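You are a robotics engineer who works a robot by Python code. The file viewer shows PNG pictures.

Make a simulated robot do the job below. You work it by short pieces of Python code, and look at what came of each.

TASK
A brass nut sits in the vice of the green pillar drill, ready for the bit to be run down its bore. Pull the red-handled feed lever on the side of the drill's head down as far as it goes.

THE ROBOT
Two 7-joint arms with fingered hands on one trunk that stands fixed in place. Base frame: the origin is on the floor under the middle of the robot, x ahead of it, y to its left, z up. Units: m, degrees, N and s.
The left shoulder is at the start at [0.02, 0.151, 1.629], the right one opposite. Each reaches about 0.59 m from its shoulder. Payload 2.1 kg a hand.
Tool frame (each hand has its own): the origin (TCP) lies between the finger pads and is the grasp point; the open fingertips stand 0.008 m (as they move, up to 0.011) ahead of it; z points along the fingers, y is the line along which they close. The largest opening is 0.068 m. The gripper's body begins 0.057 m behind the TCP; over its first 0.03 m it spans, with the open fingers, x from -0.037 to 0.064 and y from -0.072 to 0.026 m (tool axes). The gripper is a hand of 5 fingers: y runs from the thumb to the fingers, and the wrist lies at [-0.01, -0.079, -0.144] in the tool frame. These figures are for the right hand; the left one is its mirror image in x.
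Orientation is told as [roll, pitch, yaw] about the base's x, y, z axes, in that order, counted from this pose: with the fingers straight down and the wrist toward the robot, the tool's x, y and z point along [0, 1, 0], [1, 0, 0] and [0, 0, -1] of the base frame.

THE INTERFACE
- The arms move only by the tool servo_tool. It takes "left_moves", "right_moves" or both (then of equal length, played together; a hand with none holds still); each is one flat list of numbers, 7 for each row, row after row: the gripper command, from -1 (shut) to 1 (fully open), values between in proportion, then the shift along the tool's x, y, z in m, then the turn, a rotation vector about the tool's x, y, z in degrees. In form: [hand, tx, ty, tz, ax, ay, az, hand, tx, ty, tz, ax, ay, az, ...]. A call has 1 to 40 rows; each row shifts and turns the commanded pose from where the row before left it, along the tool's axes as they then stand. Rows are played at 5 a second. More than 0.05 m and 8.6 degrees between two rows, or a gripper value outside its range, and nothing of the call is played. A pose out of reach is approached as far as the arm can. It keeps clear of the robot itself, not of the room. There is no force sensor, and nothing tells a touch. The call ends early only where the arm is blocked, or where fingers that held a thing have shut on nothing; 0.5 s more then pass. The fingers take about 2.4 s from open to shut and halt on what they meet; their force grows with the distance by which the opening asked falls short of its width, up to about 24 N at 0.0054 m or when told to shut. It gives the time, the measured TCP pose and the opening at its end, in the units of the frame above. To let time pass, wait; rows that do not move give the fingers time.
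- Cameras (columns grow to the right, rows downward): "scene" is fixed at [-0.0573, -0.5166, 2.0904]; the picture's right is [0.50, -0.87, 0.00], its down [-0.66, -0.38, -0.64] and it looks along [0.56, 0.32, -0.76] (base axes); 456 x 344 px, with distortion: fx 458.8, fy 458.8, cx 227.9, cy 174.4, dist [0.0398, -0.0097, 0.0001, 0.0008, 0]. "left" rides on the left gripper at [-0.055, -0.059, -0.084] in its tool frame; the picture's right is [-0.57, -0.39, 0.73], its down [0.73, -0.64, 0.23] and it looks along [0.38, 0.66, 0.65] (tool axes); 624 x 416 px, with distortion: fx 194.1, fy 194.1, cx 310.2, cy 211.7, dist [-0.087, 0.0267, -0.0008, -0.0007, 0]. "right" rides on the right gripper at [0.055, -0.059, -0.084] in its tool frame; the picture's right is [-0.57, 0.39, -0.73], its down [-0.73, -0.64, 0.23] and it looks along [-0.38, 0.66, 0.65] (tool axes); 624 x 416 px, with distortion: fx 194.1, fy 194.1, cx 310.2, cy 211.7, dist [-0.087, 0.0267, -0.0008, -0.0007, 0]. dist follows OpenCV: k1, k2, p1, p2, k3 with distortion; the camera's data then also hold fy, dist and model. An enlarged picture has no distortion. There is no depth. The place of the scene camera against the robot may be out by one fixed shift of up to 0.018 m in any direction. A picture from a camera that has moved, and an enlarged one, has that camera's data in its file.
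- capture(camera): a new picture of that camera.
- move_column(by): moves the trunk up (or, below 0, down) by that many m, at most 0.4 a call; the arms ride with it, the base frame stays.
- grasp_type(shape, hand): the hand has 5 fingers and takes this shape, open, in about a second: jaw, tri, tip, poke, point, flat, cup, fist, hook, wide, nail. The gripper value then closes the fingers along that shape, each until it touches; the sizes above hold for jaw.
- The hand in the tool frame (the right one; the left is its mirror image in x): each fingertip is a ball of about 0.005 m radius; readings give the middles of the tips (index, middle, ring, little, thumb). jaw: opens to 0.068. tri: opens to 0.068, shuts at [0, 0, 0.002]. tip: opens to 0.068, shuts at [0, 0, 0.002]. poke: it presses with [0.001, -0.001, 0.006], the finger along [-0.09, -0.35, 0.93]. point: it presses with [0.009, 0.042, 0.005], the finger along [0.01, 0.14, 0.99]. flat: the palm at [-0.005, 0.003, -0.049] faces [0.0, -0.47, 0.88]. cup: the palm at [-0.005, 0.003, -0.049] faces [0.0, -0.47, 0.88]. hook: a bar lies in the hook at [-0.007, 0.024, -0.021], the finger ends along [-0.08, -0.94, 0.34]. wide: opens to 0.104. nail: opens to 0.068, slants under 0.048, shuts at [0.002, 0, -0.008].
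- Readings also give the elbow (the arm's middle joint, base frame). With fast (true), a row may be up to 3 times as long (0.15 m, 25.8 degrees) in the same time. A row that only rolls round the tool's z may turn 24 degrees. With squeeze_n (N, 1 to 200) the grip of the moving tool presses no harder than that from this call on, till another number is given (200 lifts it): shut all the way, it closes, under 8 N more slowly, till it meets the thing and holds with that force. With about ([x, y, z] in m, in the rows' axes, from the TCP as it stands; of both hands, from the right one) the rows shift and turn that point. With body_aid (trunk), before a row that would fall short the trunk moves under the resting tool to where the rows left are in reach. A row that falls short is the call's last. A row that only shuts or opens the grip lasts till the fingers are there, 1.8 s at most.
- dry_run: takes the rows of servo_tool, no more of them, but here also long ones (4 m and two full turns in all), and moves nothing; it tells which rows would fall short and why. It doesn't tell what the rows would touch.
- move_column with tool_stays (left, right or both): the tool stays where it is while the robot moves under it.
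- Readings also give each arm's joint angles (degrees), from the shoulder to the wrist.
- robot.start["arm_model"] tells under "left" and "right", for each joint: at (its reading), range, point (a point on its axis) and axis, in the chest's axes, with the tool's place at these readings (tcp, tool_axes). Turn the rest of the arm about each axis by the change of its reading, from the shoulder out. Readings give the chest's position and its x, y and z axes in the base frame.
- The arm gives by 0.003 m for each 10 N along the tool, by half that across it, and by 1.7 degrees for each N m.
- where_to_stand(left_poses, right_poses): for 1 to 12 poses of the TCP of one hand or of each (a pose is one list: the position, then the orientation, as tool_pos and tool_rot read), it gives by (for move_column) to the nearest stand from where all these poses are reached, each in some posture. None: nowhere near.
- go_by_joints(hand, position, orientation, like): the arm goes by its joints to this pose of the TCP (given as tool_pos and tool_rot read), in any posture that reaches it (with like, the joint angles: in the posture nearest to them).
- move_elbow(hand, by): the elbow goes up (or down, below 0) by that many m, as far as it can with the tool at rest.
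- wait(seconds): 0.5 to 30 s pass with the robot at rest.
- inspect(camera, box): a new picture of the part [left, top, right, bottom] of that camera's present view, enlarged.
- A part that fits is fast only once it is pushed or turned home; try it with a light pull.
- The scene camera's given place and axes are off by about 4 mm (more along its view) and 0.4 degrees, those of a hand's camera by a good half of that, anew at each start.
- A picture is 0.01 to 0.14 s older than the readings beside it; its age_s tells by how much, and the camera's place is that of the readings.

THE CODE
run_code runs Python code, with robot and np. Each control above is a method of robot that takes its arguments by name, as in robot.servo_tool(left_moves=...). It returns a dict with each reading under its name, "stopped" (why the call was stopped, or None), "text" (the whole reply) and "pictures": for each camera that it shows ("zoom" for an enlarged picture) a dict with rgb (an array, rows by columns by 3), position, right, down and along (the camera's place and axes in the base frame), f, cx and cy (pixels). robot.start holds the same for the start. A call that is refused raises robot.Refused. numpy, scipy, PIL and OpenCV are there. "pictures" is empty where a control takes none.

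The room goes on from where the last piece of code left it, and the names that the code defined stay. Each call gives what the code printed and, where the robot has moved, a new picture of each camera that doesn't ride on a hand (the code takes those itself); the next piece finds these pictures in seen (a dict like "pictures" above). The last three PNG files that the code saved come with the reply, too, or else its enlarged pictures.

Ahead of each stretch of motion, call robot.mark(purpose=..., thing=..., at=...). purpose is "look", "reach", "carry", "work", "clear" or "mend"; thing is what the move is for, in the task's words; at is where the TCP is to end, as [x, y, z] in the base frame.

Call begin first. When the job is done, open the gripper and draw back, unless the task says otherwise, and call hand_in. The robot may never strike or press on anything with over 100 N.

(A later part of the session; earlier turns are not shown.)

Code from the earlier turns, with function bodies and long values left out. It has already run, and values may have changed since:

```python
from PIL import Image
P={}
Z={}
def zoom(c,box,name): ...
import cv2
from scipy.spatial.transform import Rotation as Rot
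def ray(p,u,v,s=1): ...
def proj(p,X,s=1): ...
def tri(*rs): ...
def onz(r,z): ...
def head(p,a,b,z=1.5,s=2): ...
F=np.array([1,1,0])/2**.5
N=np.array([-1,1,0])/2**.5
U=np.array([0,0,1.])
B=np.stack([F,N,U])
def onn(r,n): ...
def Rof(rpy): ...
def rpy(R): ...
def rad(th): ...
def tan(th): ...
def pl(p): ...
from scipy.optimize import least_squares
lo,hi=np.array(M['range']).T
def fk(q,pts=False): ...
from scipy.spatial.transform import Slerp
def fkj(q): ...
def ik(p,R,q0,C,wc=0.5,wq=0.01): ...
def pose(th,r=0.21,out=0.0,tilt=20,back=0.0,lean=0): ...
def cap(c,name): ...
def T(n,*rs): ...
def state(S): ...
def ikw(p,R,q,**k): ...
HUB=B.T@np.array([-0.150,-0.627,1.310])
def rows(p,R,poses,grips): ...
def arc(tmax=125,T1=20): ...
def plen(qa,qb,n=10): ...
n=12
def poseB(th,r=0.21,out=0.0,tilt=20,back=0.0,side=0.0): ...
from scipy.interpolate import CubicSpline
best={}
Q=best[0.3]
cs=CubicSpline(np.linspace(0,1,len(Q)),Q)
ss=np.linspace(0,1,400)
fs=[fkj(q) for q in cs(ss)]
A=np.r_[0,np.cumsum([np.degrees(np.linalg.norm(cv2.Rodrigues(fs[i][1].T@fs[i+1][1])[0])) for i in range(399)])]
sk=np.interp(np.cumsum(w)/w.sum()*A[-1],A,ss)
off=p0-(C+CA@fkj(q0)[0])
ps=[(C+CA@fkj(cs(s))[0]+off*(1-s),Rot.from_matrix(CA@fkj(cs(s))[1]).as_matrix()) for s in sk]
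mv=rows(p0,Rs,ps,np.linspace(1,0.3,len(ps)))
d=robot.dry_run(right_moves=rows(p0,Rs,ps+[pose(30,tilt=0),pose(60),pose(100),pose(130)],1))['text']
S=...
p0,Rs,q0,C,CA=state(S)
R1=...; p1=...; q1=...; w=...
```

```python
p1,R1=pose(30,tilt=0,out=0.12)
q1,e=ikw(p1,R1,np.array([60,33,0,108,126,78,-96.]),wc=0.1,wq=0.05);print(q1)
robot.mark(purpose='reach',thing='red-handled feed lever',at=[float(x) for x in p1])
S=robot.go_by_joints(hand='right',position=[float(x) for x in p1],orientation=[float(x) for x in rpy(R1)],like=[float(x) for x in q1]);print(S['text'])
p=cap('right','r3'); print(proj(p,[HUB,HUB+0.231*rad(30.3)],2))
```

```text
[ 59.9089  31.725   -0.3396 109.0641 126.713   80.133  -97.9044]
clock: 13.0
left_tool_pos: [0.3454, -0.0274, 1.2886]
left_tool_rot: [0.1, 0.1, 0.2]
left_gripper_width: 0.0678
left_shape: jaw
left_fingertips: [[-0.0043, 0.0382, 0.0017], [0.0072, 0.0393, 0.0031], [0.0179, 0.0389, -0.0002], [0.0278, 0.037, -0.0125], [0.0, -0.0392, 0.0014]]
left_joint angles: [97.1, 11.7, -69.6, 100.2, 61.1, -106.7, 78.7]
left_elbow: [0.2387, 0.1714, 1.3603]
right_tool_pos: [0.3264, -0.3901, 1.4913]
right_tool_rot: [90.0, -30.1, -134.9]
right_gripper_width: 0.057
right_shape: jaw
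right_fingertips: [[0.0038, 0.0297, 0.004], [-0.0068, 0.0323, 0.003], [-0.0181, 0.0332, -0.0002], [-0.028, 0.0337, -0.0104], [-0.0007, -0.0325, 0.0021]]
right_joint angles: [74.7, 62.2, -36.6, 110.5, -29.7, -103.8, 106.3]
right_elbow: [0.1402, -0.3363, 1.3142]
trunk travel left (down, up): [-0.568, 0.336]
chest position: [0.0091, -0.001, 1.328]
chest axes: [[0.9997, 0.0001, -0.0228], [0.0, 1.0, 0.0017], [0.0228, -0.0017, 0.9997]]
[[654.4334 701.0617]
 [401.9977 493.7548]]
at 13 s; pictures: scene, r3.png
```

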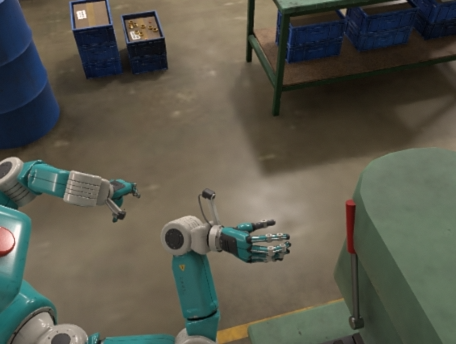

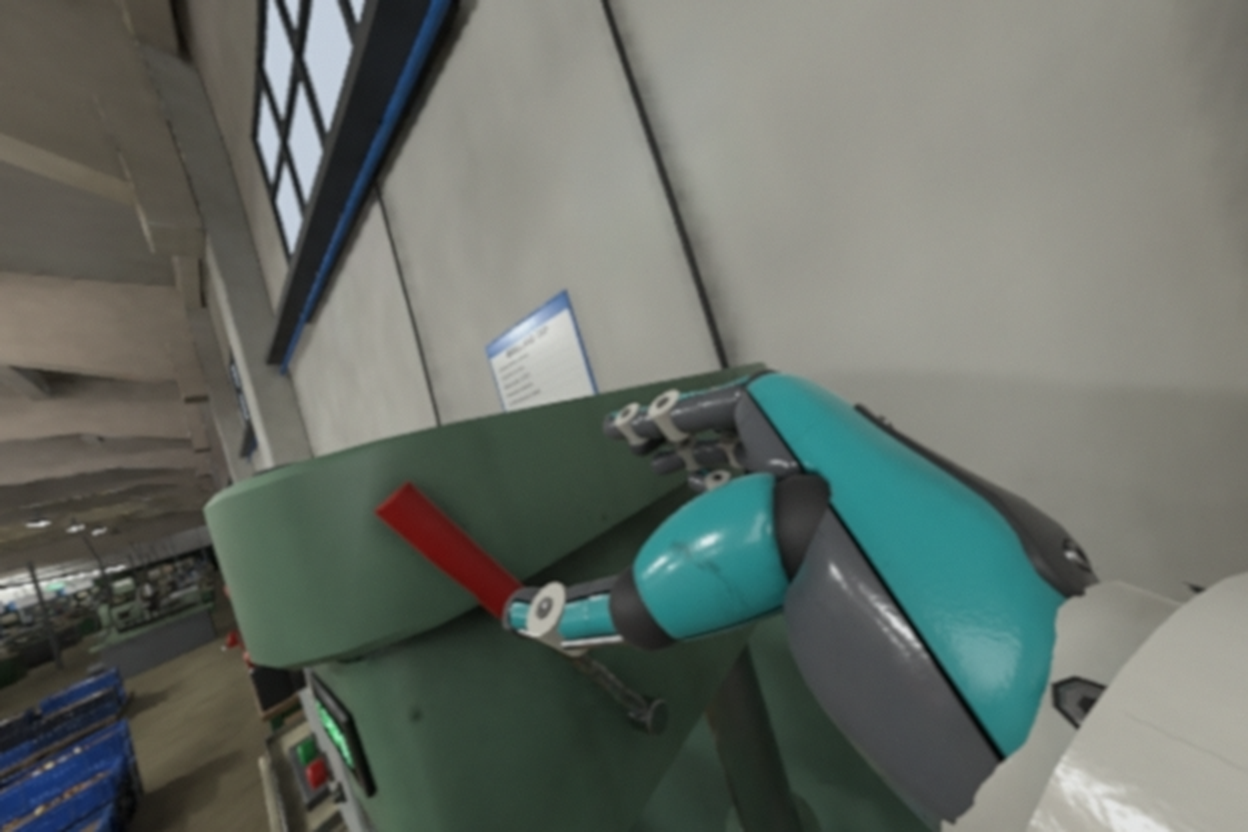

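```python
p0,Rs,q0,C,CA=state(S)
print(robot.dry_run(right_moves=rows(p0,Rs,arc(155),0))['text'])
zoom('right',[175,228,285,325],'z8')
zoom('right',[285,320,350,380],'z9')
zoom('right',[235,138,310,212],'z10')
```

```text
every row is in reach
right fingertips at the last pose, as now bent (base frame): [[0.429, -0.478, 1.128], [0.428, -0.48, 1.139], [0.423, -0.48, 1.149], [0.416, -0.475, 1.16], [0.374, -0.5, 1.107]]
z8 (414, 624, 3) {'position': array([ 0.3234, -0.2748,  1.5097]), 'right': array([-0.9521,  0.0774, -0.2959]), 'down': array([ 0.2946, -0.0283, -0.9552]), 'along': array([-0.0823, -0.9966,  0.0041]), 'f': 772.1, 'cx': 647.3, 'cy': -65.3, 'age_s': 0.026}
z9 (414, 624, 3) {'position': array([ 0.3234, -0.2748,  1.5097]), 'right': array([-0.9521,  0.0774, -0.2959]), 'down': array([ 0.2946, -0.0283, -0.9552]), 'along': array([-0.0823, -0.9966,  0.0041]), 'f': 1189.2, 'cx': 263.3, 'cy': -682.5, 'age_s': 0.026}
z10 (414, 624, 3) {'position': array([ 0.3234, -0.2748,  1.5097]), 'right': array([-0.9521,  0.0774, -0.2959]), 'down': array([ 0.2946, -0.0283, -0.9552]), 'along': array([-0.0823, -0.9966,  0.0041]), 'f': 1060.6, 'cx': 522.6, 'cy': 412.0, 'age_s': 0.026}
at 13 s; pictures: scene, z8.png, z9.png, z10.png
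```

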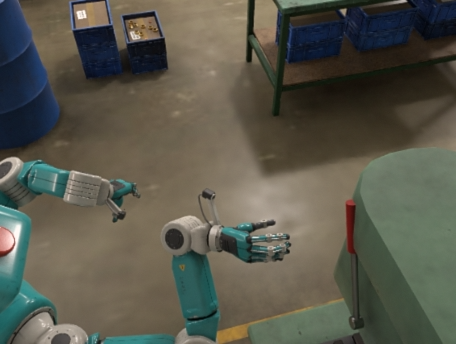

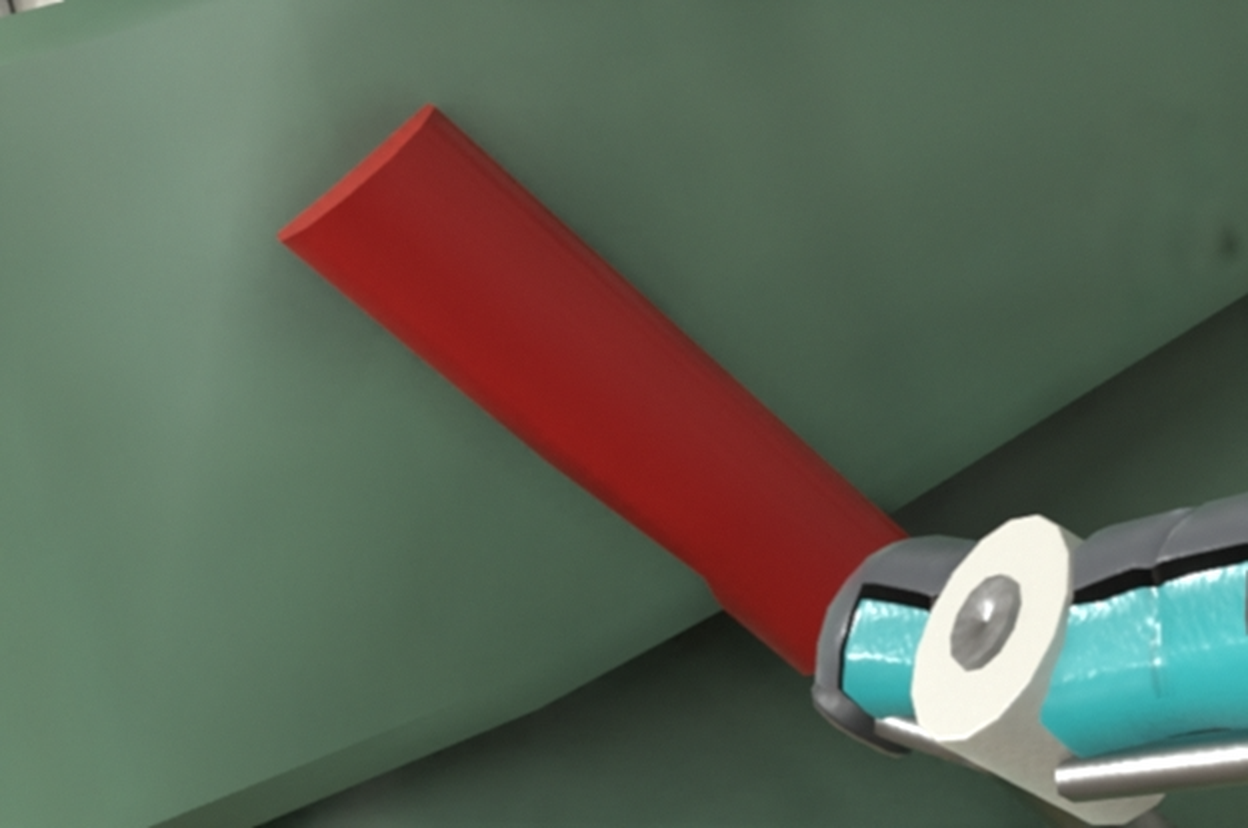

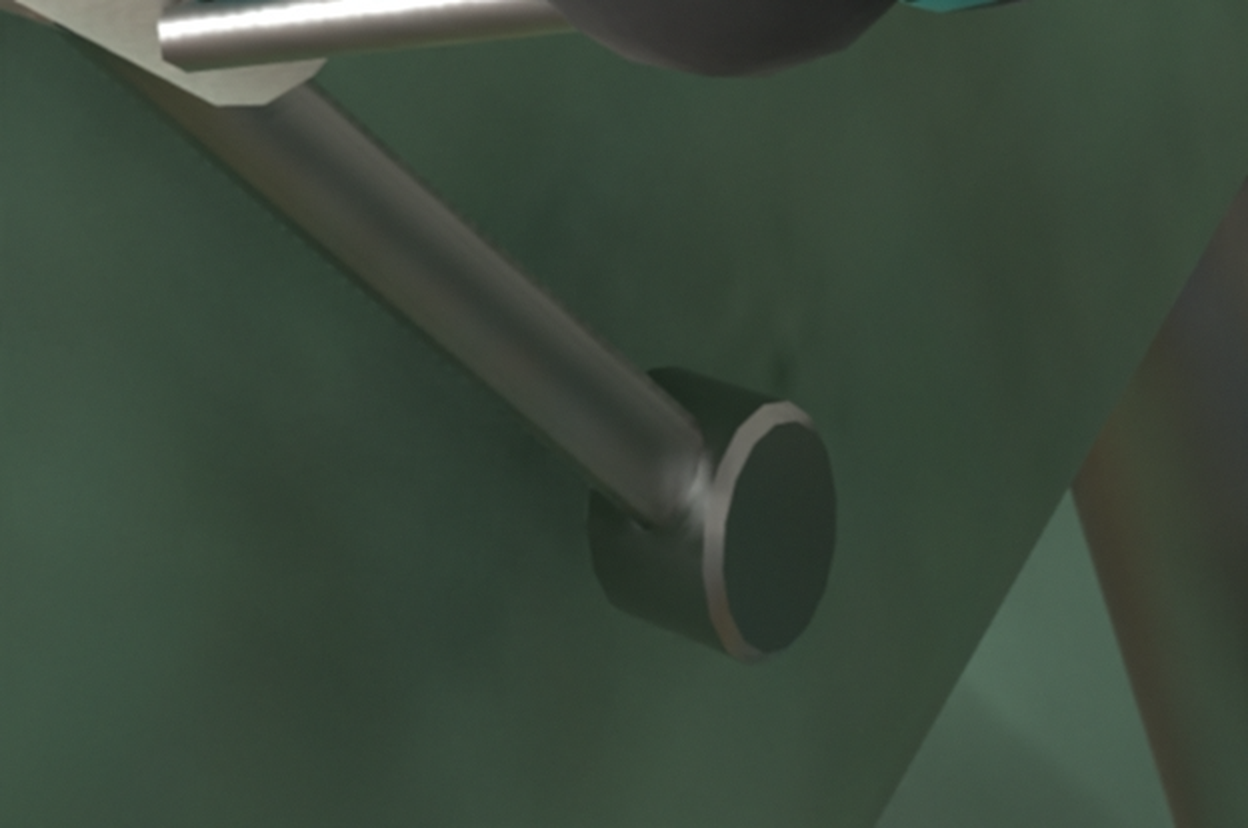

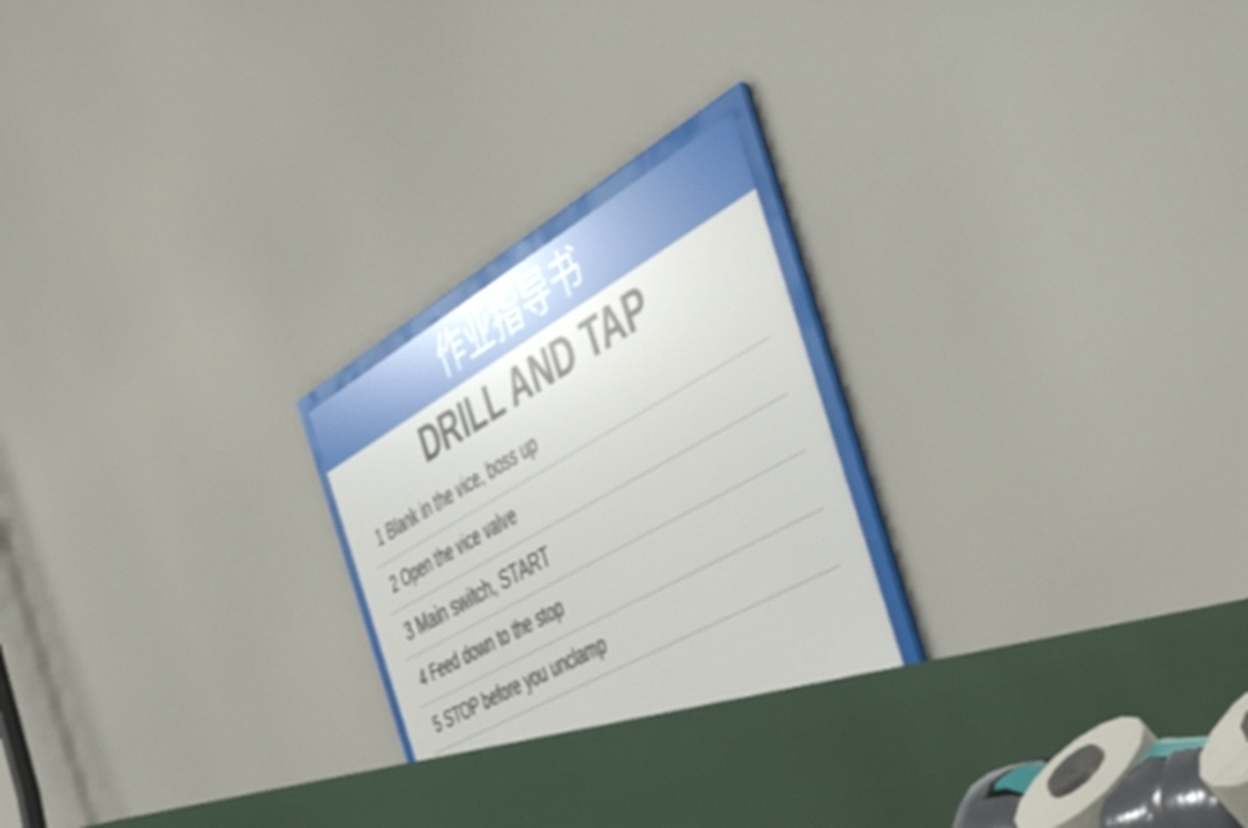

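```python
tip=T('tip hand-hand',ray(Z['z6'],724,416,2),ray(Z['z8'],354,170,2))
T('tip 3',ray(Z['z6'],724,416,2),ray(Z['z8'],354,170,2),ray(Z['z5'],415,122,2))
T('hubface',ray(Z['z9'],779,537,2),ray(Z['z2'],378,430,2))
for n_ in [tip@N,-0.627]:
    h=onn(ray(Z['z9'],712,513,2),n_);t=onn(ray(Z['z8'],354,170,2),n_);print(n_,B@h,B@t,np.linalg.norm(t-h),np.degrees(np.arctan2((t-h)@F,(t-h)@U)))
# radius from silhouette planes
def pln(p,a,b): 
    o,d1=ray(p,*a,2);_,d2=ray(p,*b,2);n=np.cross(d1,d2);return o,n/np.linalg.norm(n)
for p,a,b in [(Z['z8'],(278,238),(500,423)),(Z['z8'],(433,104),(905,535)),(Z['z6'],(618,335),(290,529)),(Z['z6'],(834,501),(545,654))]:
    o,nn=pln(p,a,b);print((tip-o)@nn,np.degrees(np.arctan2(-nn@U,nn@F)),B@nn)
print('cover bottom',[B@onn(ray(Z['z8'],*a,2),tip@N) for a in [(895,510),(1245,297),(722,610)]])
print(head(Z['z8'],(895,510),(1245,297),z=1.43), head(Z['z9'],(1245,180),(878,825),z=1.23))
```

```text
tip hand-hand [ 0.429  -0.4757  1.5112] [-0.033  -0.6397  1.5112] [0.0019, 0.0019]
tip 3 [ 0.4194 -0.4655  1.5092] [-0.0326 -0.6257  1.5092] [0.0025, 0.0044, 0.0045]
hubface [ 0.3353 -0.5438  1.2977] [-0.1474 -0.6216  1.2977] [0.0024, 0.0024]
-0.6396887566668215 [-0.152  -0.6397  1.2922] [-0.0324 -0.6397  1.5095] 0.24801207423668462 28.84010238034706
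-0.627 [-0.1411 -0.627   1.305 ] [-0.0285 -0.627   1.5095] 0.23348968635250408 28.840102380347112
-0.01205468992240647 28.62522729621491 [ 0.8574 -0.2142 -0.468 ]
0.009996468901374057 28.672106949596397 [ 0.8345 -0.3088 -0.4563]
-0.009589713772571881 28.84659113578076 [ 0.8753 -0.0364 -0.4821]
0.012335546446787615 28.05696060234761 [ 0.8791 -0.0873 -0.4686]
cover bottom [array([-0.0879, -0.6397,  1.4362]), array([-0.1698, -0.6397,  1.4357]), array([-0.0592, -0.6397,  1.4371])]
(np.float64(-136.18457960241435), array([ 0.3958, -0.5348,  1.43  ]), array([ 0.333 , -0.5952,  1.43  ])) (np.float64(44.953160555872365), array([ 0.2527, -0.6679,  1.23  ]), array([ 0.3381, -0.5826,  1.23  ]))
at 13 s; pictures: none, as the robot has not moved
```

```python
from PIL import ImageDraw
def tips(S): 
    p,R,*_=state(S);return p+np.array(S['right_fingertips'])@R.T
def over(name,X,r=0.005):
    p=Z[name];im=Image.fromarray(p['rgb']);im=im.resize((im.width*2,im.height*2),Image.LANCZOS);d=ImageDraw.Draw(im)
    for x in X:
        v=x-p['position'];v/=np.linalg.norm(v);a=np.cross(v,[0,0,1]);a/=np.linalg.norm(a);b=np.cross(v,a)
        uv=proj(p,[x+r*(np.cos(t)*a+np.sin(t)*b) for t in np.linspace(0,6.283,30)],2);d.line([tuple(k) for k in uv],fill='yellow')
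    im.save(name+'.png');print(proj(p,X,2))
zoom('scene',[240,210,305,270],'z11');over('z11',tips(S))
zoom('right',[240,185,380,330],'z12');over('z12',tips(S))
zoom('right',[140,320,240,410],'z13')
```

```text
z11 (347, 456, 3) {'position': array([-0.0573, -0.5166,  2.0904]), 'right': array([ 0.4995, -0.8663,  0.    ]), 'down': array([-0.6622, -0.3818, -0.6447]), 'along': array([ 0.5585,  0.322 , -0.7644]), 'f': 2656.4, 'cx': -29.8, 'cy': -205.9, 'age_s': 0.052}
[[655.601  278.1631]
 [662.235  361.066 ]
 [648.6853 446.1709]
 [582.404  532.1978]
 [490.0166 116.362 ]]
z12 (414, 624, 3) {'position': array([ 0.3234, -0.2748,  1.5097]), 'right': array([-0.9521,  0.0774, -0.2959]), 'down': array([ 0.2946, -0.0283, -0.9552]), 'along': array([-0.0823, -0.9966,  0.0041]), 'f': 533.7, 'cx': 312.2, 'cy': 74.2, 'age_s': 0.026}
[[625.3038 155.199 ]
 [683.98   199.5141]
 [750.3624 250.3773]
 [852.8266 286.9964]
 [399.3337 640.1881]]
z13 (414, 624, 3) {'position': array([ 0.3234, -0.2748,  1.5097]), 'right': array([-0.9521,  0.0774, -0.2959]), 'down': array([ 0.2946, -0.0283, -0.9552]), 'along': array([-0.0823, -0.9966,  0.0041]), 'f': 791.5, 'cx': 833.4, 'cy': -458.6, 'age_s': 0.026}
at 13 s; pictures: z11.png, z12.png, z13.png
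```

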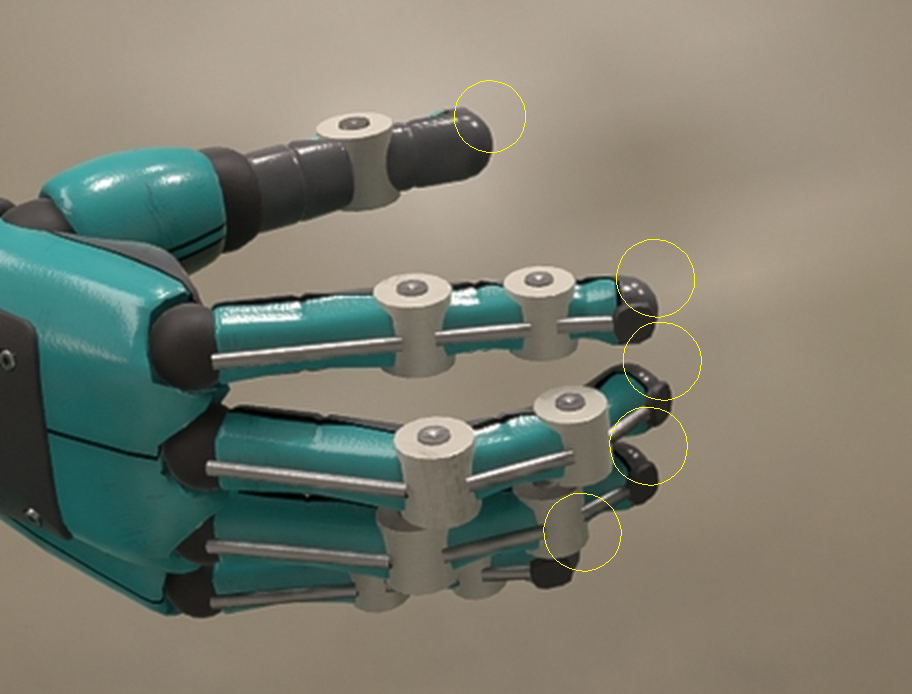

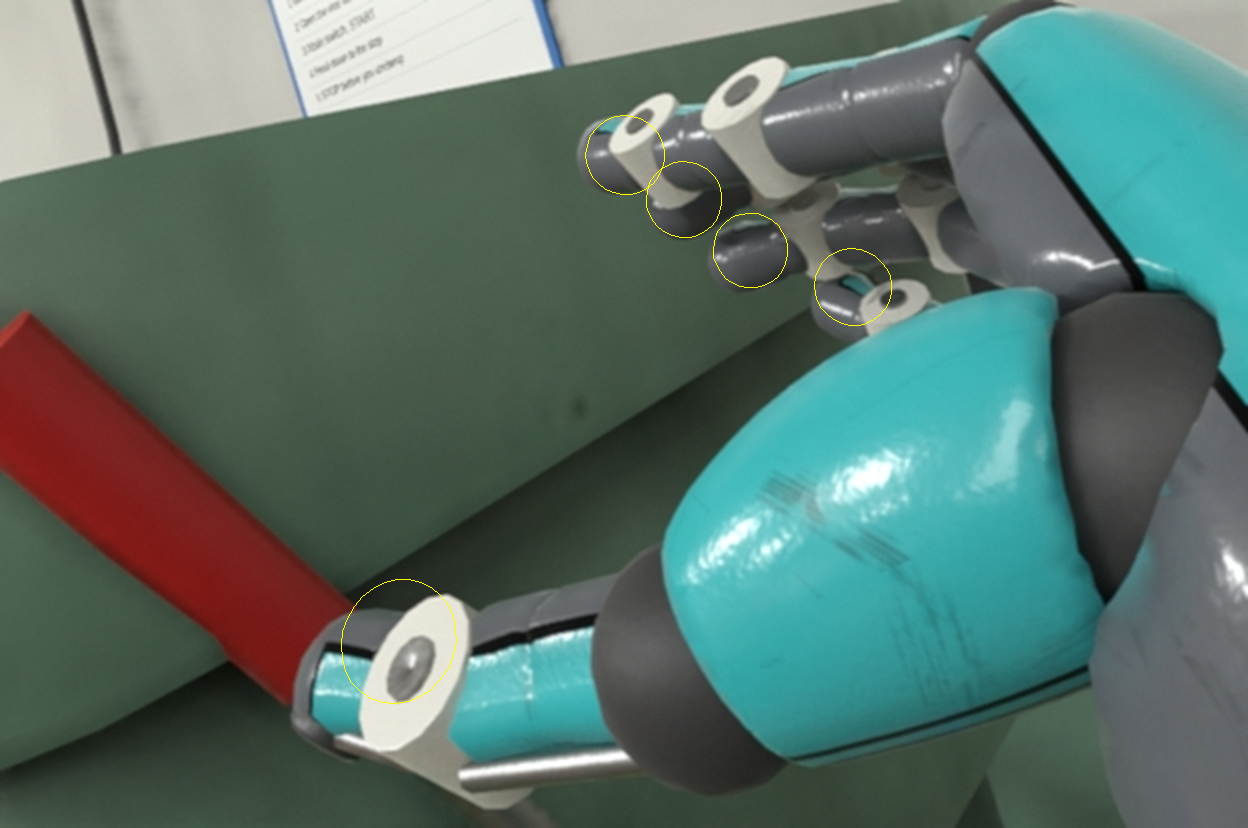

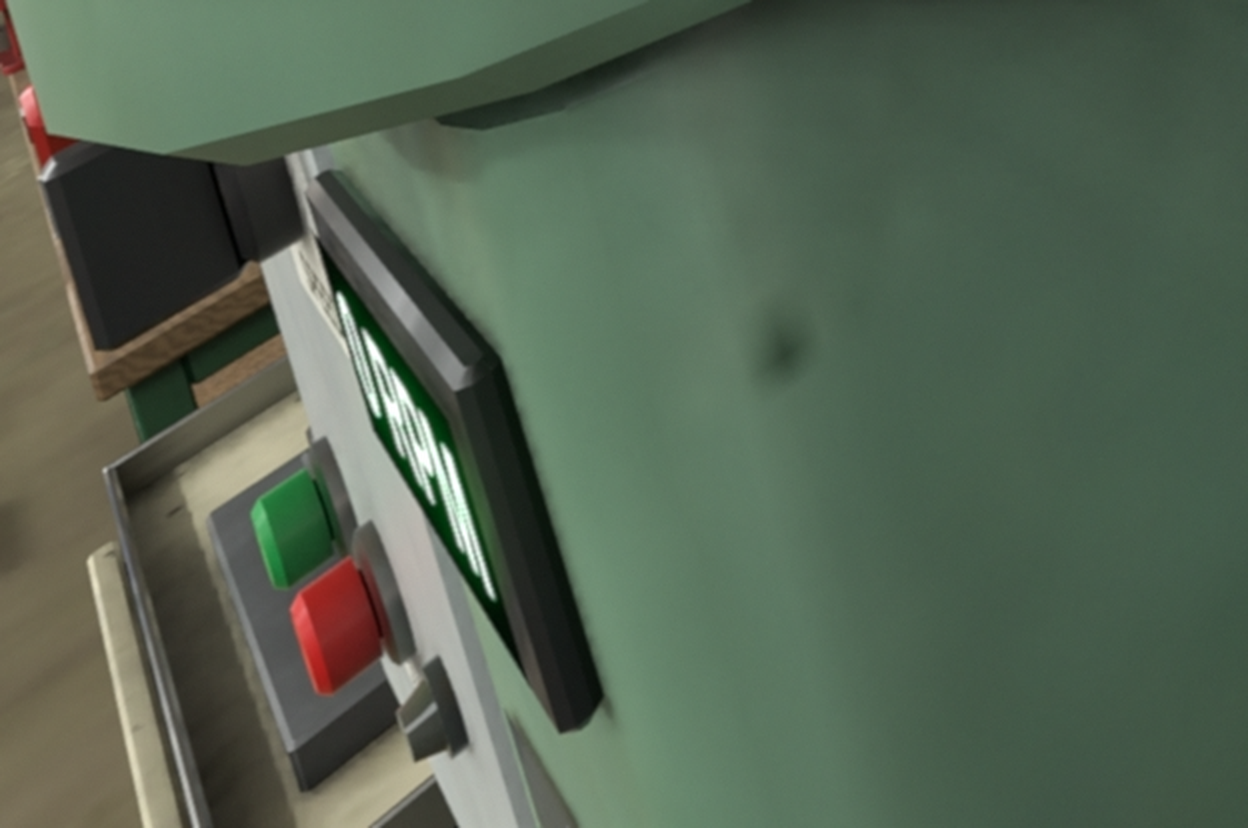

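```python
Z['scene0']=P['scene'];Z['right0']=P['right']
obs={'tip':[('z5',415,122),('z6',724,416),('z8',354,170)],
'hubface':[('z9',779,537),('z2',378,430)],
'sp1':[('z1',227,647),('z3',289,269),('z7',521,331)],
'sp2':[('z1',89,604),('z7',371,234)],
'sp3':[('z2',57,609),('z7',634,381)],
'nut':[('z3',397,340),('z7',768,500)],
'sph':[('z4',286,490),('z13',785,352)],
'spc':[('z1',566,464),('z8',1228,242)],
'leg1':[('scene0',551,229),('right0',485,216),('r1',513,185)],
'leg2':[('scene0',497,123),('right0',481,138),('r1',506,102)]}
tp=tips(S);known=[('z11',622,310,tp[0]),('z11',458,145,tp[4]),('z11',632,396,tp[1]),('z11',618,474,tp[2]),('z12',617,157,tp[0]),('z12',745,256,tp[2])]
def corr(name,x):
    p=dict(Z[name]);k=0 if abs(p['position'][2]-2.0904)<1e-3 else 6
    A=np.stack([p['right'],p['down'],p['along']],1);p['position']=p['position']+A@x[k:k+3]
    A=A@Rot.from_rotvec(x[k+3:k+6]).as_matrix();p['right'],p['down'],p['along']=A.T;return p
def BA():
    names=list(obs)
    def f(x):
        cams={}
        def res(nm,u,v,X,sg):
            if nm not in cams:cams[nm]=corr(nm,x)
            o,d=ray(cams[nm],u,v,2);return np.cross(X-o,d)/np.hypot(sg,0.0012*np.linalg.norm(X-o))
        r=[x[:3]/0.01,x[3:6]/0.007,x[6:9]/0.0025,x[9:12]/0.004]
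        for i,k in enumerate(names):
            for o in obs[k]:r.append(res(*o,x[12+3*i:15+3*i],0.0006))
        for o in known:r.append(res(*o,0.001))
        return np.concatenate(r)
    x0=np.r_[np.zeros(12),np.concatenate([tri(*[ray(Z[a],u,v,2) for a,u,v in obs[k]])[0] for k in names])]
    s=least_squares(f,x0,x_scale=0.01);print(s.cost,s.x[:12]);cov=np.linalg.inv(s.jac.T@s.jac)
    out={}
    for i,k in enumerate(names):
        sl=slice(12+3*i,15+3*i);out[k]=s.x[sl];print(k,B@s.x[sl],np.sqrt(np.diag(B@cov[sl,sl]@B.T)),tri(*[ray(corr(a,s.x),u,v,2) for a,u,v in obs[k]])[1])
    return s.x,out
cx,pts=BA()
h=T('hub',ray(corr('z9',cx),712,513,2),ray(corr('z2',cx),442,415,2));t=pts['tip'];print(np.linalg.norm(t-h),np.degrees(np.arctan2((t-h)@F,(t-h)@U)))
print(head(corr('z2',cx),(230,0),(547,690))[0],head(corr('z1',cx),(522,127),(842,690))[0],head(corr('z3',cx),(508,280),(556,820))[0],head(corr('z9',cx),(1245,180),(878,825),z=1.23)[0])
```

```text
4.093344304515627 [ 0.0018 -0.0042 -0.0118  0.0027  0.0014  0.0017  0.0012 -0.0003  0.0034
 -0.0005 -0.002   0.0005]
tip [-0.0327 -0.632   1.5095] [0.0009 0.0015 0.0008] [0.0007, 0.0004, 0.0004]
hubface [-0.1487 -0.6247  1.2995] [0.0013 0.0017 0.0019] [0.0001, 0.0001]
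sp1 [ 0.009  -0.6427  0.851 ] [0.002  0.0036 0.0058] [0.0003, 0.0005, 0.0002]
sp2 [ 0.059  -0.5674  0.8497] [0.0021 0.0037 0.0068] [0.0001, 0.0001]
sp3 [-0.0211 -0.7092  0.8507] [0.0019 0.0043 0.0058] [0.0006, 0.0006]
nut [-0.0878 -0.7417  0.9065] [0.0021 0.0061 0.007 ] [0.0001, 0.0001]
sph [-0.0201 -0.6634  1.3945] [0.0012 0.0043 0.0028] [0.0002, 0.0002]
spc [-0.1616 -0.6296  1.4501] [0.0013 0.0015 0.001 ] [0.0001, 0.0001]
leg1 [ 1.7244 -1.2325  0.0185] [0.0268 0.0162 0.024 ] [0.0021, 0.0025, 0.0007]
leg2 [ 2.3495 -1.2328  0.0022] [0.0407 0.0187 0.0281] [0.0009, 0.0024, 0.0019]
hub [ 0.3434 -0.554   1.2992] [-0.1489 -0.6345  1.2992] [0.0, 0.0]
0.24028186097854407 28.92127540710373
-135.15138030645875 -135.1195140349556 -135.46843044986326 45.06240340635884
at 13 s; pictures: none, as the robot has not moved
```

```python
HUB=B.T@np.array([-0.1488,-0.633,1.2995]);TH0=28.9;RG=0.222
p0,Rs,q0,C,CA=state(S)
def line(pa,Ra,pb,Rb,ss):
    sl=Slerp([0,1],Rot.from_matrix([Ra,Rb]));return [(pa*(1-s)+pb*s,sl(s).as_matrix()) for s in ss]
p1,R1=pose(TH0,r=RG,tilt=0,out=0.03)
ps=line(p0,Rs,p1,R1,[0.12,0.32,0.55,0.76,0.92,1])
ar=[pose(TH0,r=RG,tilt=0,out=0.008)]+[pose(t,r=RG,tilt=np.interp(t,[35,60],[0,18]),out=np.interp(t,[30,55],[0.008,-0.002])) for t in range(35,146,10)]
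d=robot.dry_run(right_moves=rows(p0,Rs,ps+ar,0))['text'];print(d)
robot.mark(purpose='reach',thing='red-handled feed lever',at=[float(x) for x in pose(TH0,r=RG,tilt=0,out=0.008)[0]])
S=robot.servo_tool(right_moves=rows(p0,Rs,ps,np.linspace(0.55,0.0,6)));print(S['text'])
p=cap('right','r4');zoom('right',[200,170,400,360],'z14');zoom('scene',[290,175,385,260],'z15')
```

```text
every row is in reach
right fingertips at the last pose, as now bent (base frame): [[0.461, -0.456, 1.13], [0.458, -0.459, 1.141], [0.452, -0.461, 1.151], [0.443, -0.456, 1.161], [0.41, -0.477, 1.1]]
clock: 14.7
left_tool_pos: [0.3453, -0.0275, 1.2886]
left_tool_rot: [0.1, 0.1, 0.2]
left_gripper_width: 0.0678
left_shape: jaw
left_fingertips: [[-0.0043, 0.0382, 0.0017], [0.0072, 0.0393, 0.0031], [0.0179, 0.0389, -0.0002], [0.0278, 0.037, -0.0125], [0.0, -0.0392, 0.0014]]
left_joint angles: [97.0, 11.8, -69.5, 100.5, 61.1, -106.8, 78.8]
left_elbow: [0.2387, 0.1714, 1.3603]
right_tool_pos: [0.3962, -0.4562, 1.4938]
right_tool_rot: [90.0, -29.0, -135.1]
right_gripper_width: 0.0336
right_shape: jaw
right_fingertips: [[0.0035, 0.0204, 0.0018], [-0.0077, 0.0211, 0.0024], [-0.0186, 0.0217, -0.0001], [-0.028, 0.0244, -0.0082], [0.0001, -0.0222, 0.0023]]
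right_joint angles: [82.4, 51.8, -38.1, 73.2, -35.2, -78.3, 117.4]
right_elbow: [0.1734, -0.3138, 1.3273]
right joints allow a turn about the tool's z of: [100.0, -100.0]
trunk travel left (down, up): [-0.568, 0.336]
chest position: [0.0095, -0.0013, 1.3281]
chest axes: [[0.9997, 0.0001, -0.0231], [0.0, 1.0, 0.0019], [0.0231, -0.0019, 0.9997]]
z14 (414, 624, 3) {'position': array([ 0.3933, -0.3408,  1.5152]), 'right': array([-0.9483,  0.0816, -0.3068]), 'down': array([ 0.3063, -0.019 , -0.9518]), 'along': array([-0.0834, -0.9965, -0.007 ]), 'f': 399.3, 'cx': 334.3, 'cy': 88.1, 'age_s': 0.046}
z15 (347, 456, 3) {'position': array([-0.0573, -0.5166,  2.0904]), 'right': array([ 0.4995, -0.8663,  0.    ]), 'down': array([-0.6622, -0.3818, -0.6447]), 'along': array([ 0.5585,  0.322 , -0.7644]), 'f': 1875.9, 'cx': -218.2, 'cy': -2.4, 'age_s': 0.039}
at 15 s; pictures: scene, r4.png, z14.png, z15.png
```

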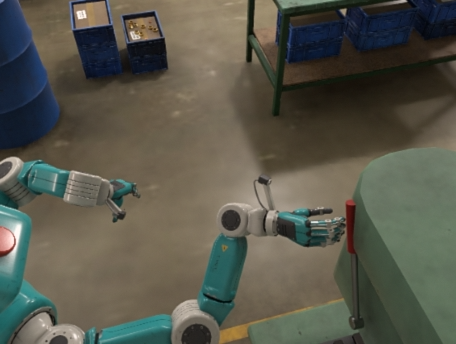

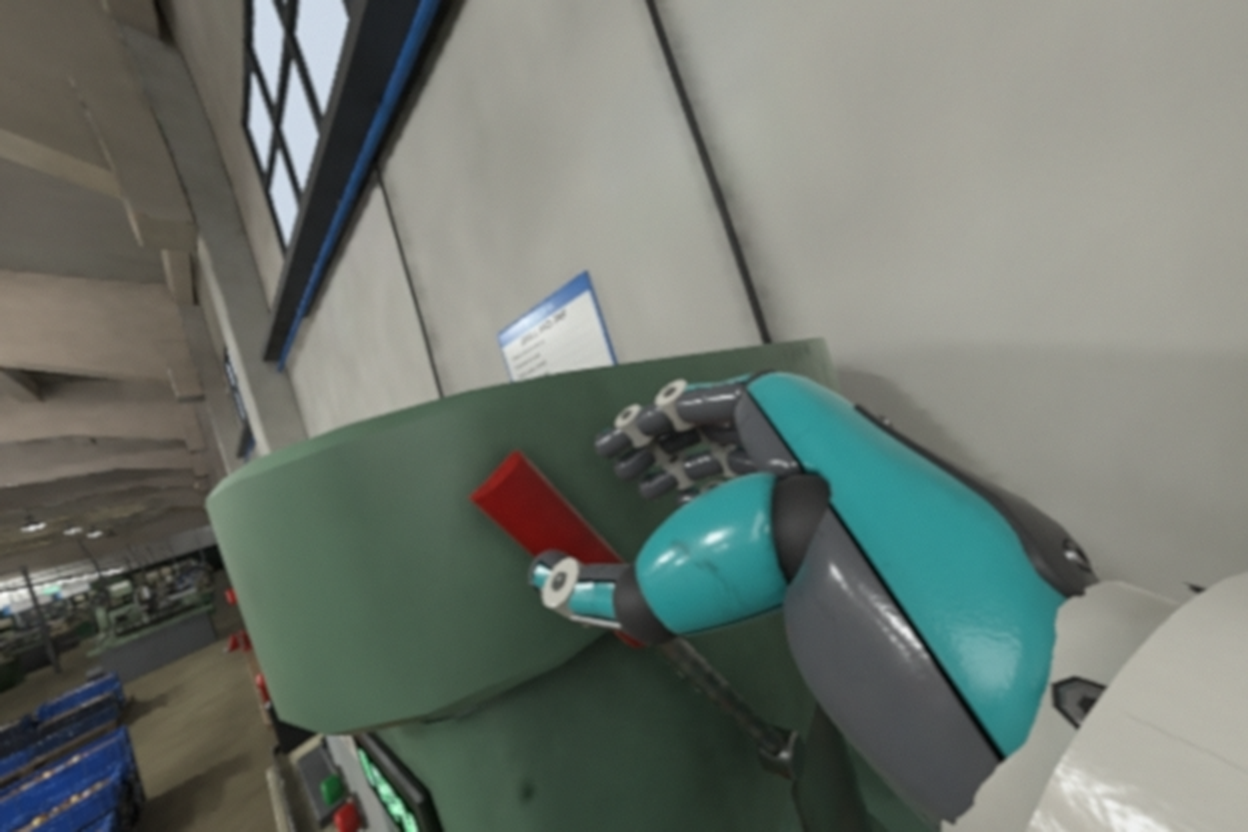

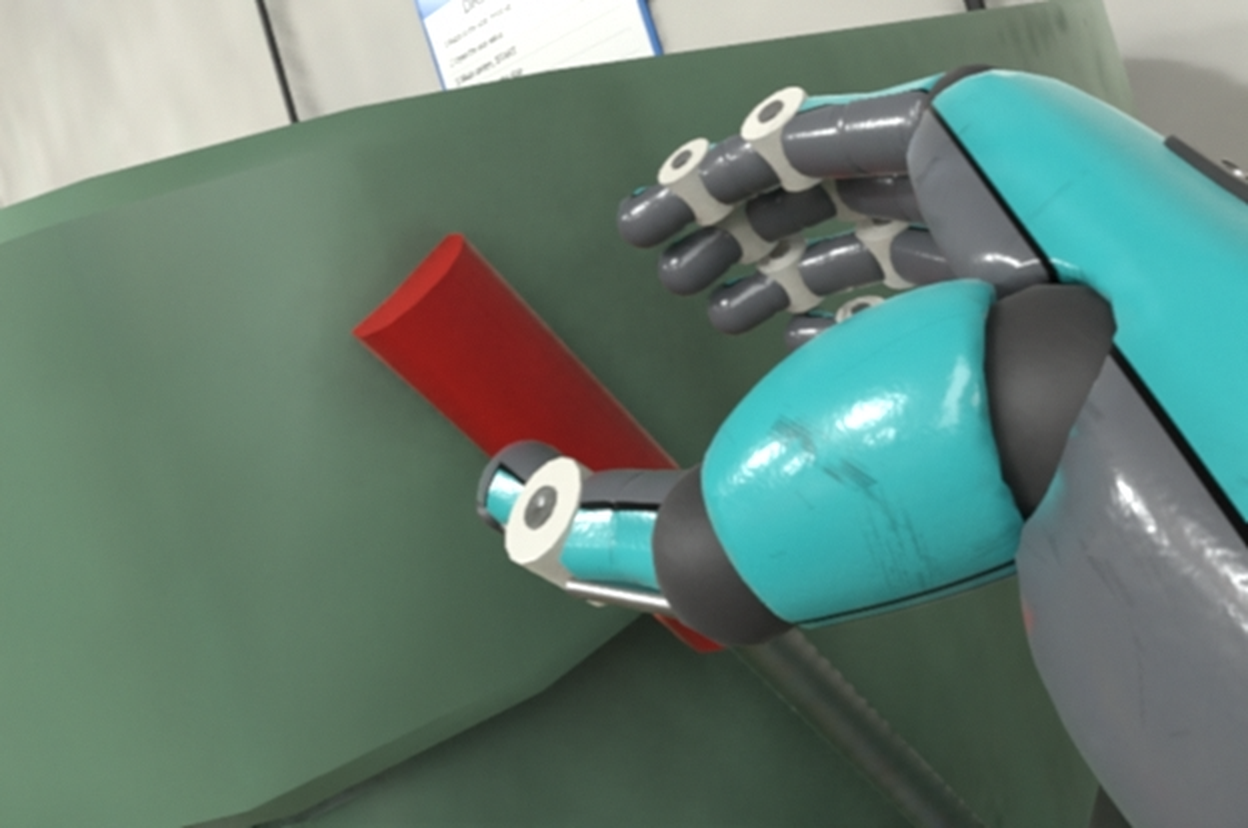

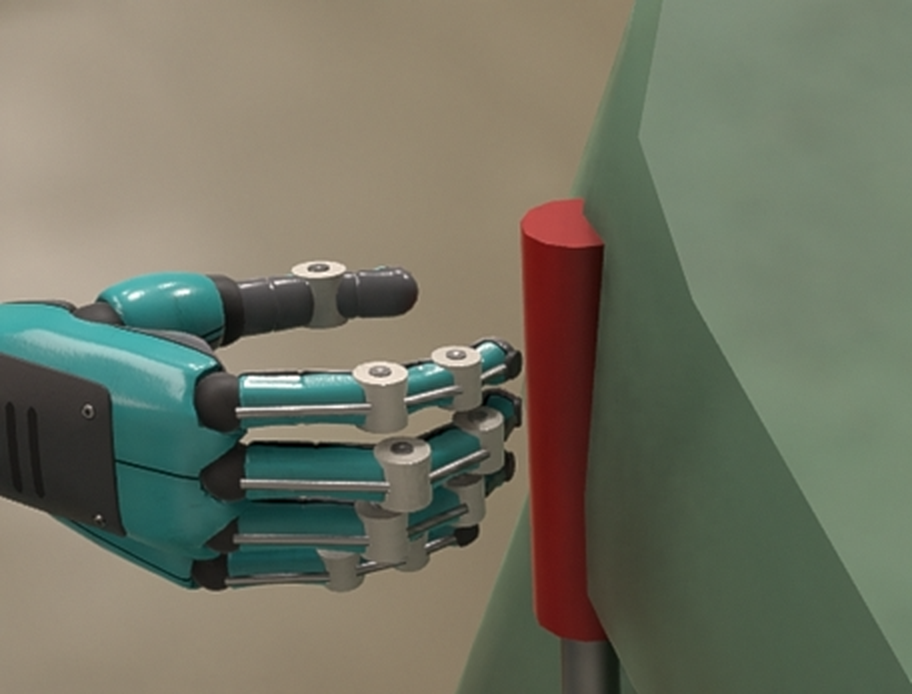

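```python
obs['tip'].append(('z14',407,284))
obs['sph'].append(('r4',527,792))
obs['vert']=[('z14',543,692),('z8',540,710)]
cx,pts=BA()
# fit handle axis+radius from silhouettes that are free of the cover
sil=[('z14',(462,236),(678,467)),('z8',(433,104),(905,535)),('z6',(618,335),(290,529)),('z5',(362,125),(378,595)),('z14',(353,332),(400,375)),('z8',(278,238),(400,340))]
def f(x):
    c=B.T@np.array([x[0],x[1],1.5095]);r=[]
    for nm,a,b in sil:
        o,nn=pln(corr(nm,cx),a,b);r.append(abs((c-o)@nn)-x[2])
    return np.array(r)*1000
s=least_squares(f,[-0.033,-0.633,0.0105]);print(s.x,s.fun)
p0,Rs,q0,C,CA=state(S);print('tip in tool',Rs.T@(B.T@np.array([s.x[0],s.x[1],1.5095])-p0))
```

```text
6.52858846731319 [ 0.0018 -0.0044 -0.0152  0.0031  0.0012  0.0022  0.0015 -0.0003  0.0028
 -0.0002 -0.0024  0.0009]
tip [-0.0326 -0.6333  1.5102] [0.0008 0.0013 0.0007] [0.001, 0.0003, 0.0005, 0.0012]
hubface [-0.1491 -0.6251  1.2986] [0.0013 0.0016 0.0019] [0.0003, 0.0003]
sp1 [ 0.0091 -0.6427  0.8504] [0.0018 0.0036 0.0057] [0.0002, 0.0005, 0.0004]
sp2 [ 0.0591 -0.5673  0.8495] [0.002  0.0037 0.0067] [0.0, 0.0]
sp3 [-0.021  -0.7095  0.85  ] [0.0018 0.0043 0.0057] [0.0004, 0.0004]
nut [-0.0876 -0.7408  0.9074] [0.002  0.006  0.0069] [0.0001, 0.0001]
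sph [-0.0201 -0.6651  1.3934] [0.0011 0.0027 0.002 ] [0.0002, 0.0003, 0.0002]
spc [-0.1622 -0.6301  1.4499] [0.0012 0.0014 0.001 ] [0.0001, 0.0001]
leg1 [ 1.7296 -1.2341  0.0156] [0.0267 0.0161 0.024 ] [0.0018, 0.0021, 0.0008]
leg2 [ 2.3575 -1.2348 -0.0011] [0.0407 0.0186 0.028 ] [0.0013, 0.0025, 0.0018]
vert [-0.0378 -0.6424  1.4379] [0.0016 0.003  0.0015] [0.0001, 0.0001]
[-0.0338 -0.6348  0.0108] [ 0.2501 -0.1864  0.2589 -0.15   -0.2317  0.0592]
tip in tool [ 0.018 -0.     0.032]
at 15 s; pictures: none, as the robot has not moved
```

```python
HUB=B.T@np.array([-0.1492,-0.6345,1.299]);TH0=28.8
def gv(w): return w/0.034-1
pa=pose(TH0,r=RG,tilt=0,out=0.008)
ps=line(p0,Rs,*pa,[0.4,0.75,1,1,1])
robot.mark(purpose='reach',thing='red-handled feed lever',at=[float(x) for x in pa[0]])
S=robot.servo_tool(right_moves=rows(p0,Rs,ps,[gv(.030),gv(.026),gv(.026),gv(.021),gv(.021)]))
def rep(S):
    p,R,q,*_=state(S);d=B@(p-HUB)
    print('t',S['clock'],'stopped',S['stopped'],'th %.2f r %.4f out %.4f'%(np.degrees(np.arctan2(d[0],d[2])),np.hypot(d[0],d[2]),d[1]),'xang %.2f'%np.degrees(np.arctan2(R[:,0]@F,R[:,0]@U)),'w',S['right_gripper_width'],q);print('  ',S['right_fingertips'])
    for l in S['text'].split('\n'):
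        if not l.startswith(('left_','right_','clock','trunk','chest')):print('  ',l)
rep(S)
if not S['stopped']:
    p0,Rs,*_=state(S)
    ps=[pose(t,r=RG,tilt=tl,out=o) for t,tl,o in [(30.3,0,.007),(32.5,0,.005),(35.5,1,.002),(39,3,0),(43,6,-.001),(47,9,-.001),(50,11,-.001)]]
    robot.mark(purpose='work',thing='red-handled feed lever',at=[float(x) for x in ps[-1][0]])
    S=robot.servo_tool(right_moves=rows(p0,Rs,ps,gv(.021)));rep(S)
p=cap('right','r5');zoom('scene',[270,165,400,344],'z16')
```

```text
t 16.8 stopped None th 28.61 r 0.2242 out 0.0091 xang 28.60 w 0.0223 [ 87.   47.2 -39.3  59.2 -38.8 -70.8 122. ]
   [[0.0034, 0.0152, 0.0028], [-0.0066, 0.0138, 0.0022], [-0.0178, 0.0146, -0.0004], [-0.028, 0.017, -0.008], [-0.0005, -0.0163, 0.0024]]
   right joints allow a turn about the tool's z of: [50.0, -100.0]
t 18.9 stopped None th 50.45 r 0.2226 out -0.0037 xang 50.07 w 0.0205 [ 78.4  48.5 -44.1  65.9 -34.2 -63.3 110.4]
   [[0.0034, 0.0152, 0.0028], [-0.0069, 0.0154, 0.0029], [-0.0188, 0.0165, -0.0001], [-0.028, 0.017, -0.008], [0.0001, -0.0164, 0.0016]]
   right joints allow a turn about the tool's z of: [60.0, -90.0]
z16 (347, 456, 3) {'position': array([-0.0573, -0.5166,  2.0904]), 'right': array([ 0.4995, -0.8663,  0.    ]), 'down': array([-0.6622, -0.3818, -0.6447]), 'along': array([ 0.5585,  0.322 , -0.7644]), 'f': 893.9, 'cx': 20.6, 'cy': 18.2, 'age_s': 0.038}
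at 19 s; pictures: scene, r5.png, z16.png
```

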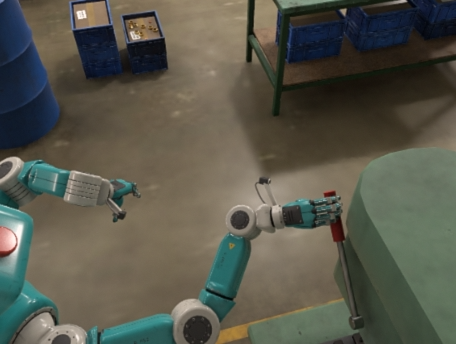

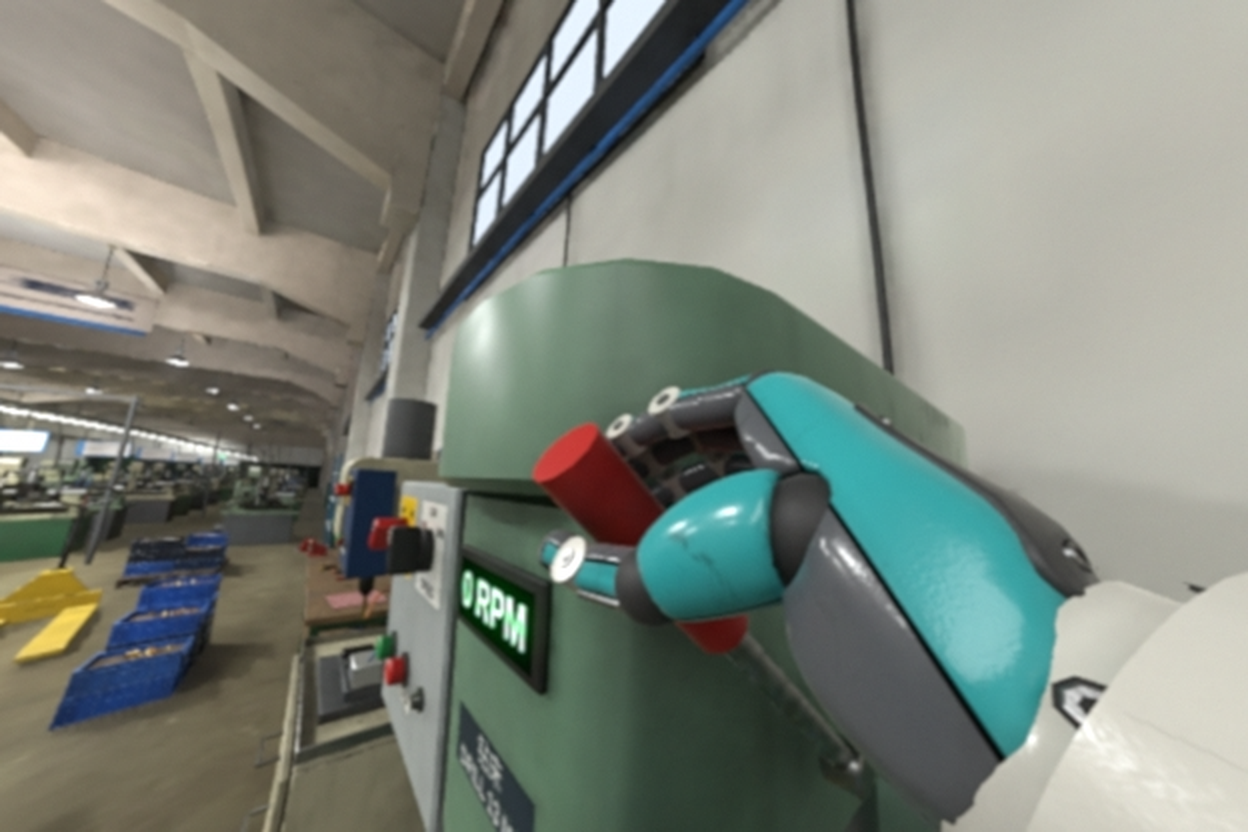

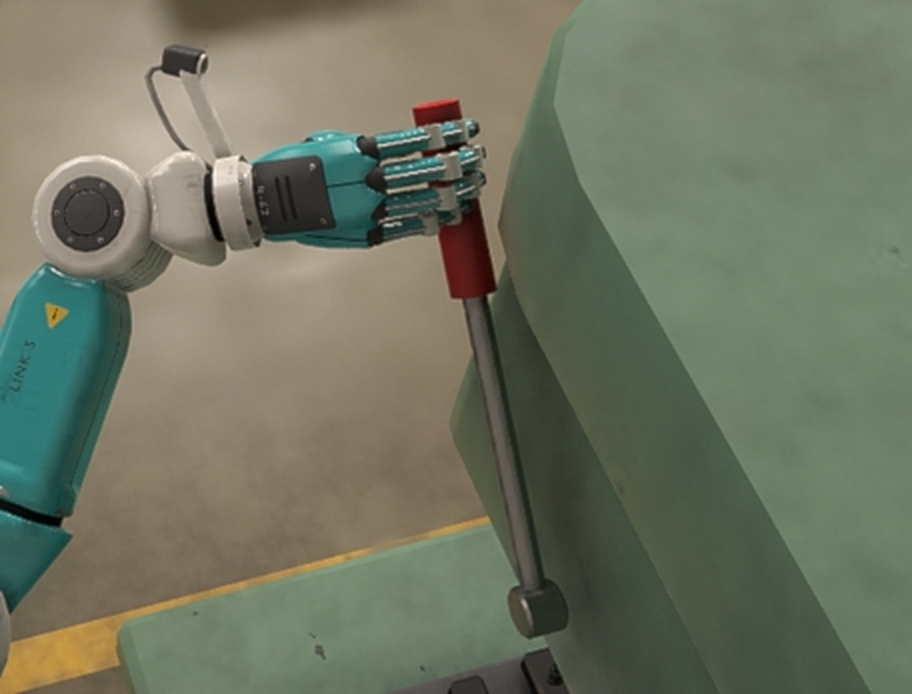

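```python
bit=np.array([0.463,-0.588,1.006]);nut=np.array([0.462,-0.587,0.907])
print(proj(Z['r5'],[bit,nut]),proj(P['scene'],[bit,nut]))
zoom('scene',[335,304,395,344],'z17')
p=cap('left','l5');print(proj(p,[bit,nut]))
zoom('right',[170,230,300,416],'z18')
```

```text
[[ 303.1447  877.1194]
 [ 285.5645 2022.0719]] [[363.7268 335.5122]
 [354.5049 350.5202]]
z17 (347, 456, 3) {'position': array([-0.0573, -0.5166,  2.0904]), 'right': array([ 0.4995, -0.8663,  0.    ]), 'down': array([-0.6622, -0.3818, -0.6447]), 'along': array([ 0.5585,  0.322 , -0.7644]), 'f': 3521.1, 'cx': -815.2, 'cy': -965.5, 'age_s': 0.038}
[[ 3725.8641 -2605.4497]
 [ 1438.4288  -551.3375]]
z18 (414, 624, 3) {'position': array([ 0.4501, -0.3183,  1.4446]), 'right': array([-0.9949, -0.0933,  0.0383]), 'down': array([-0.0227, -0.1629, -0.9864]), 'along': array([ 0.0983, -0.9822,  0.1599]), 'f': 397.6, 'cx': 476.6, 'cy': -37.6, 'age_s': 0.046}
at 19 s; pictures: z17.png, l5.png, z18.png
```

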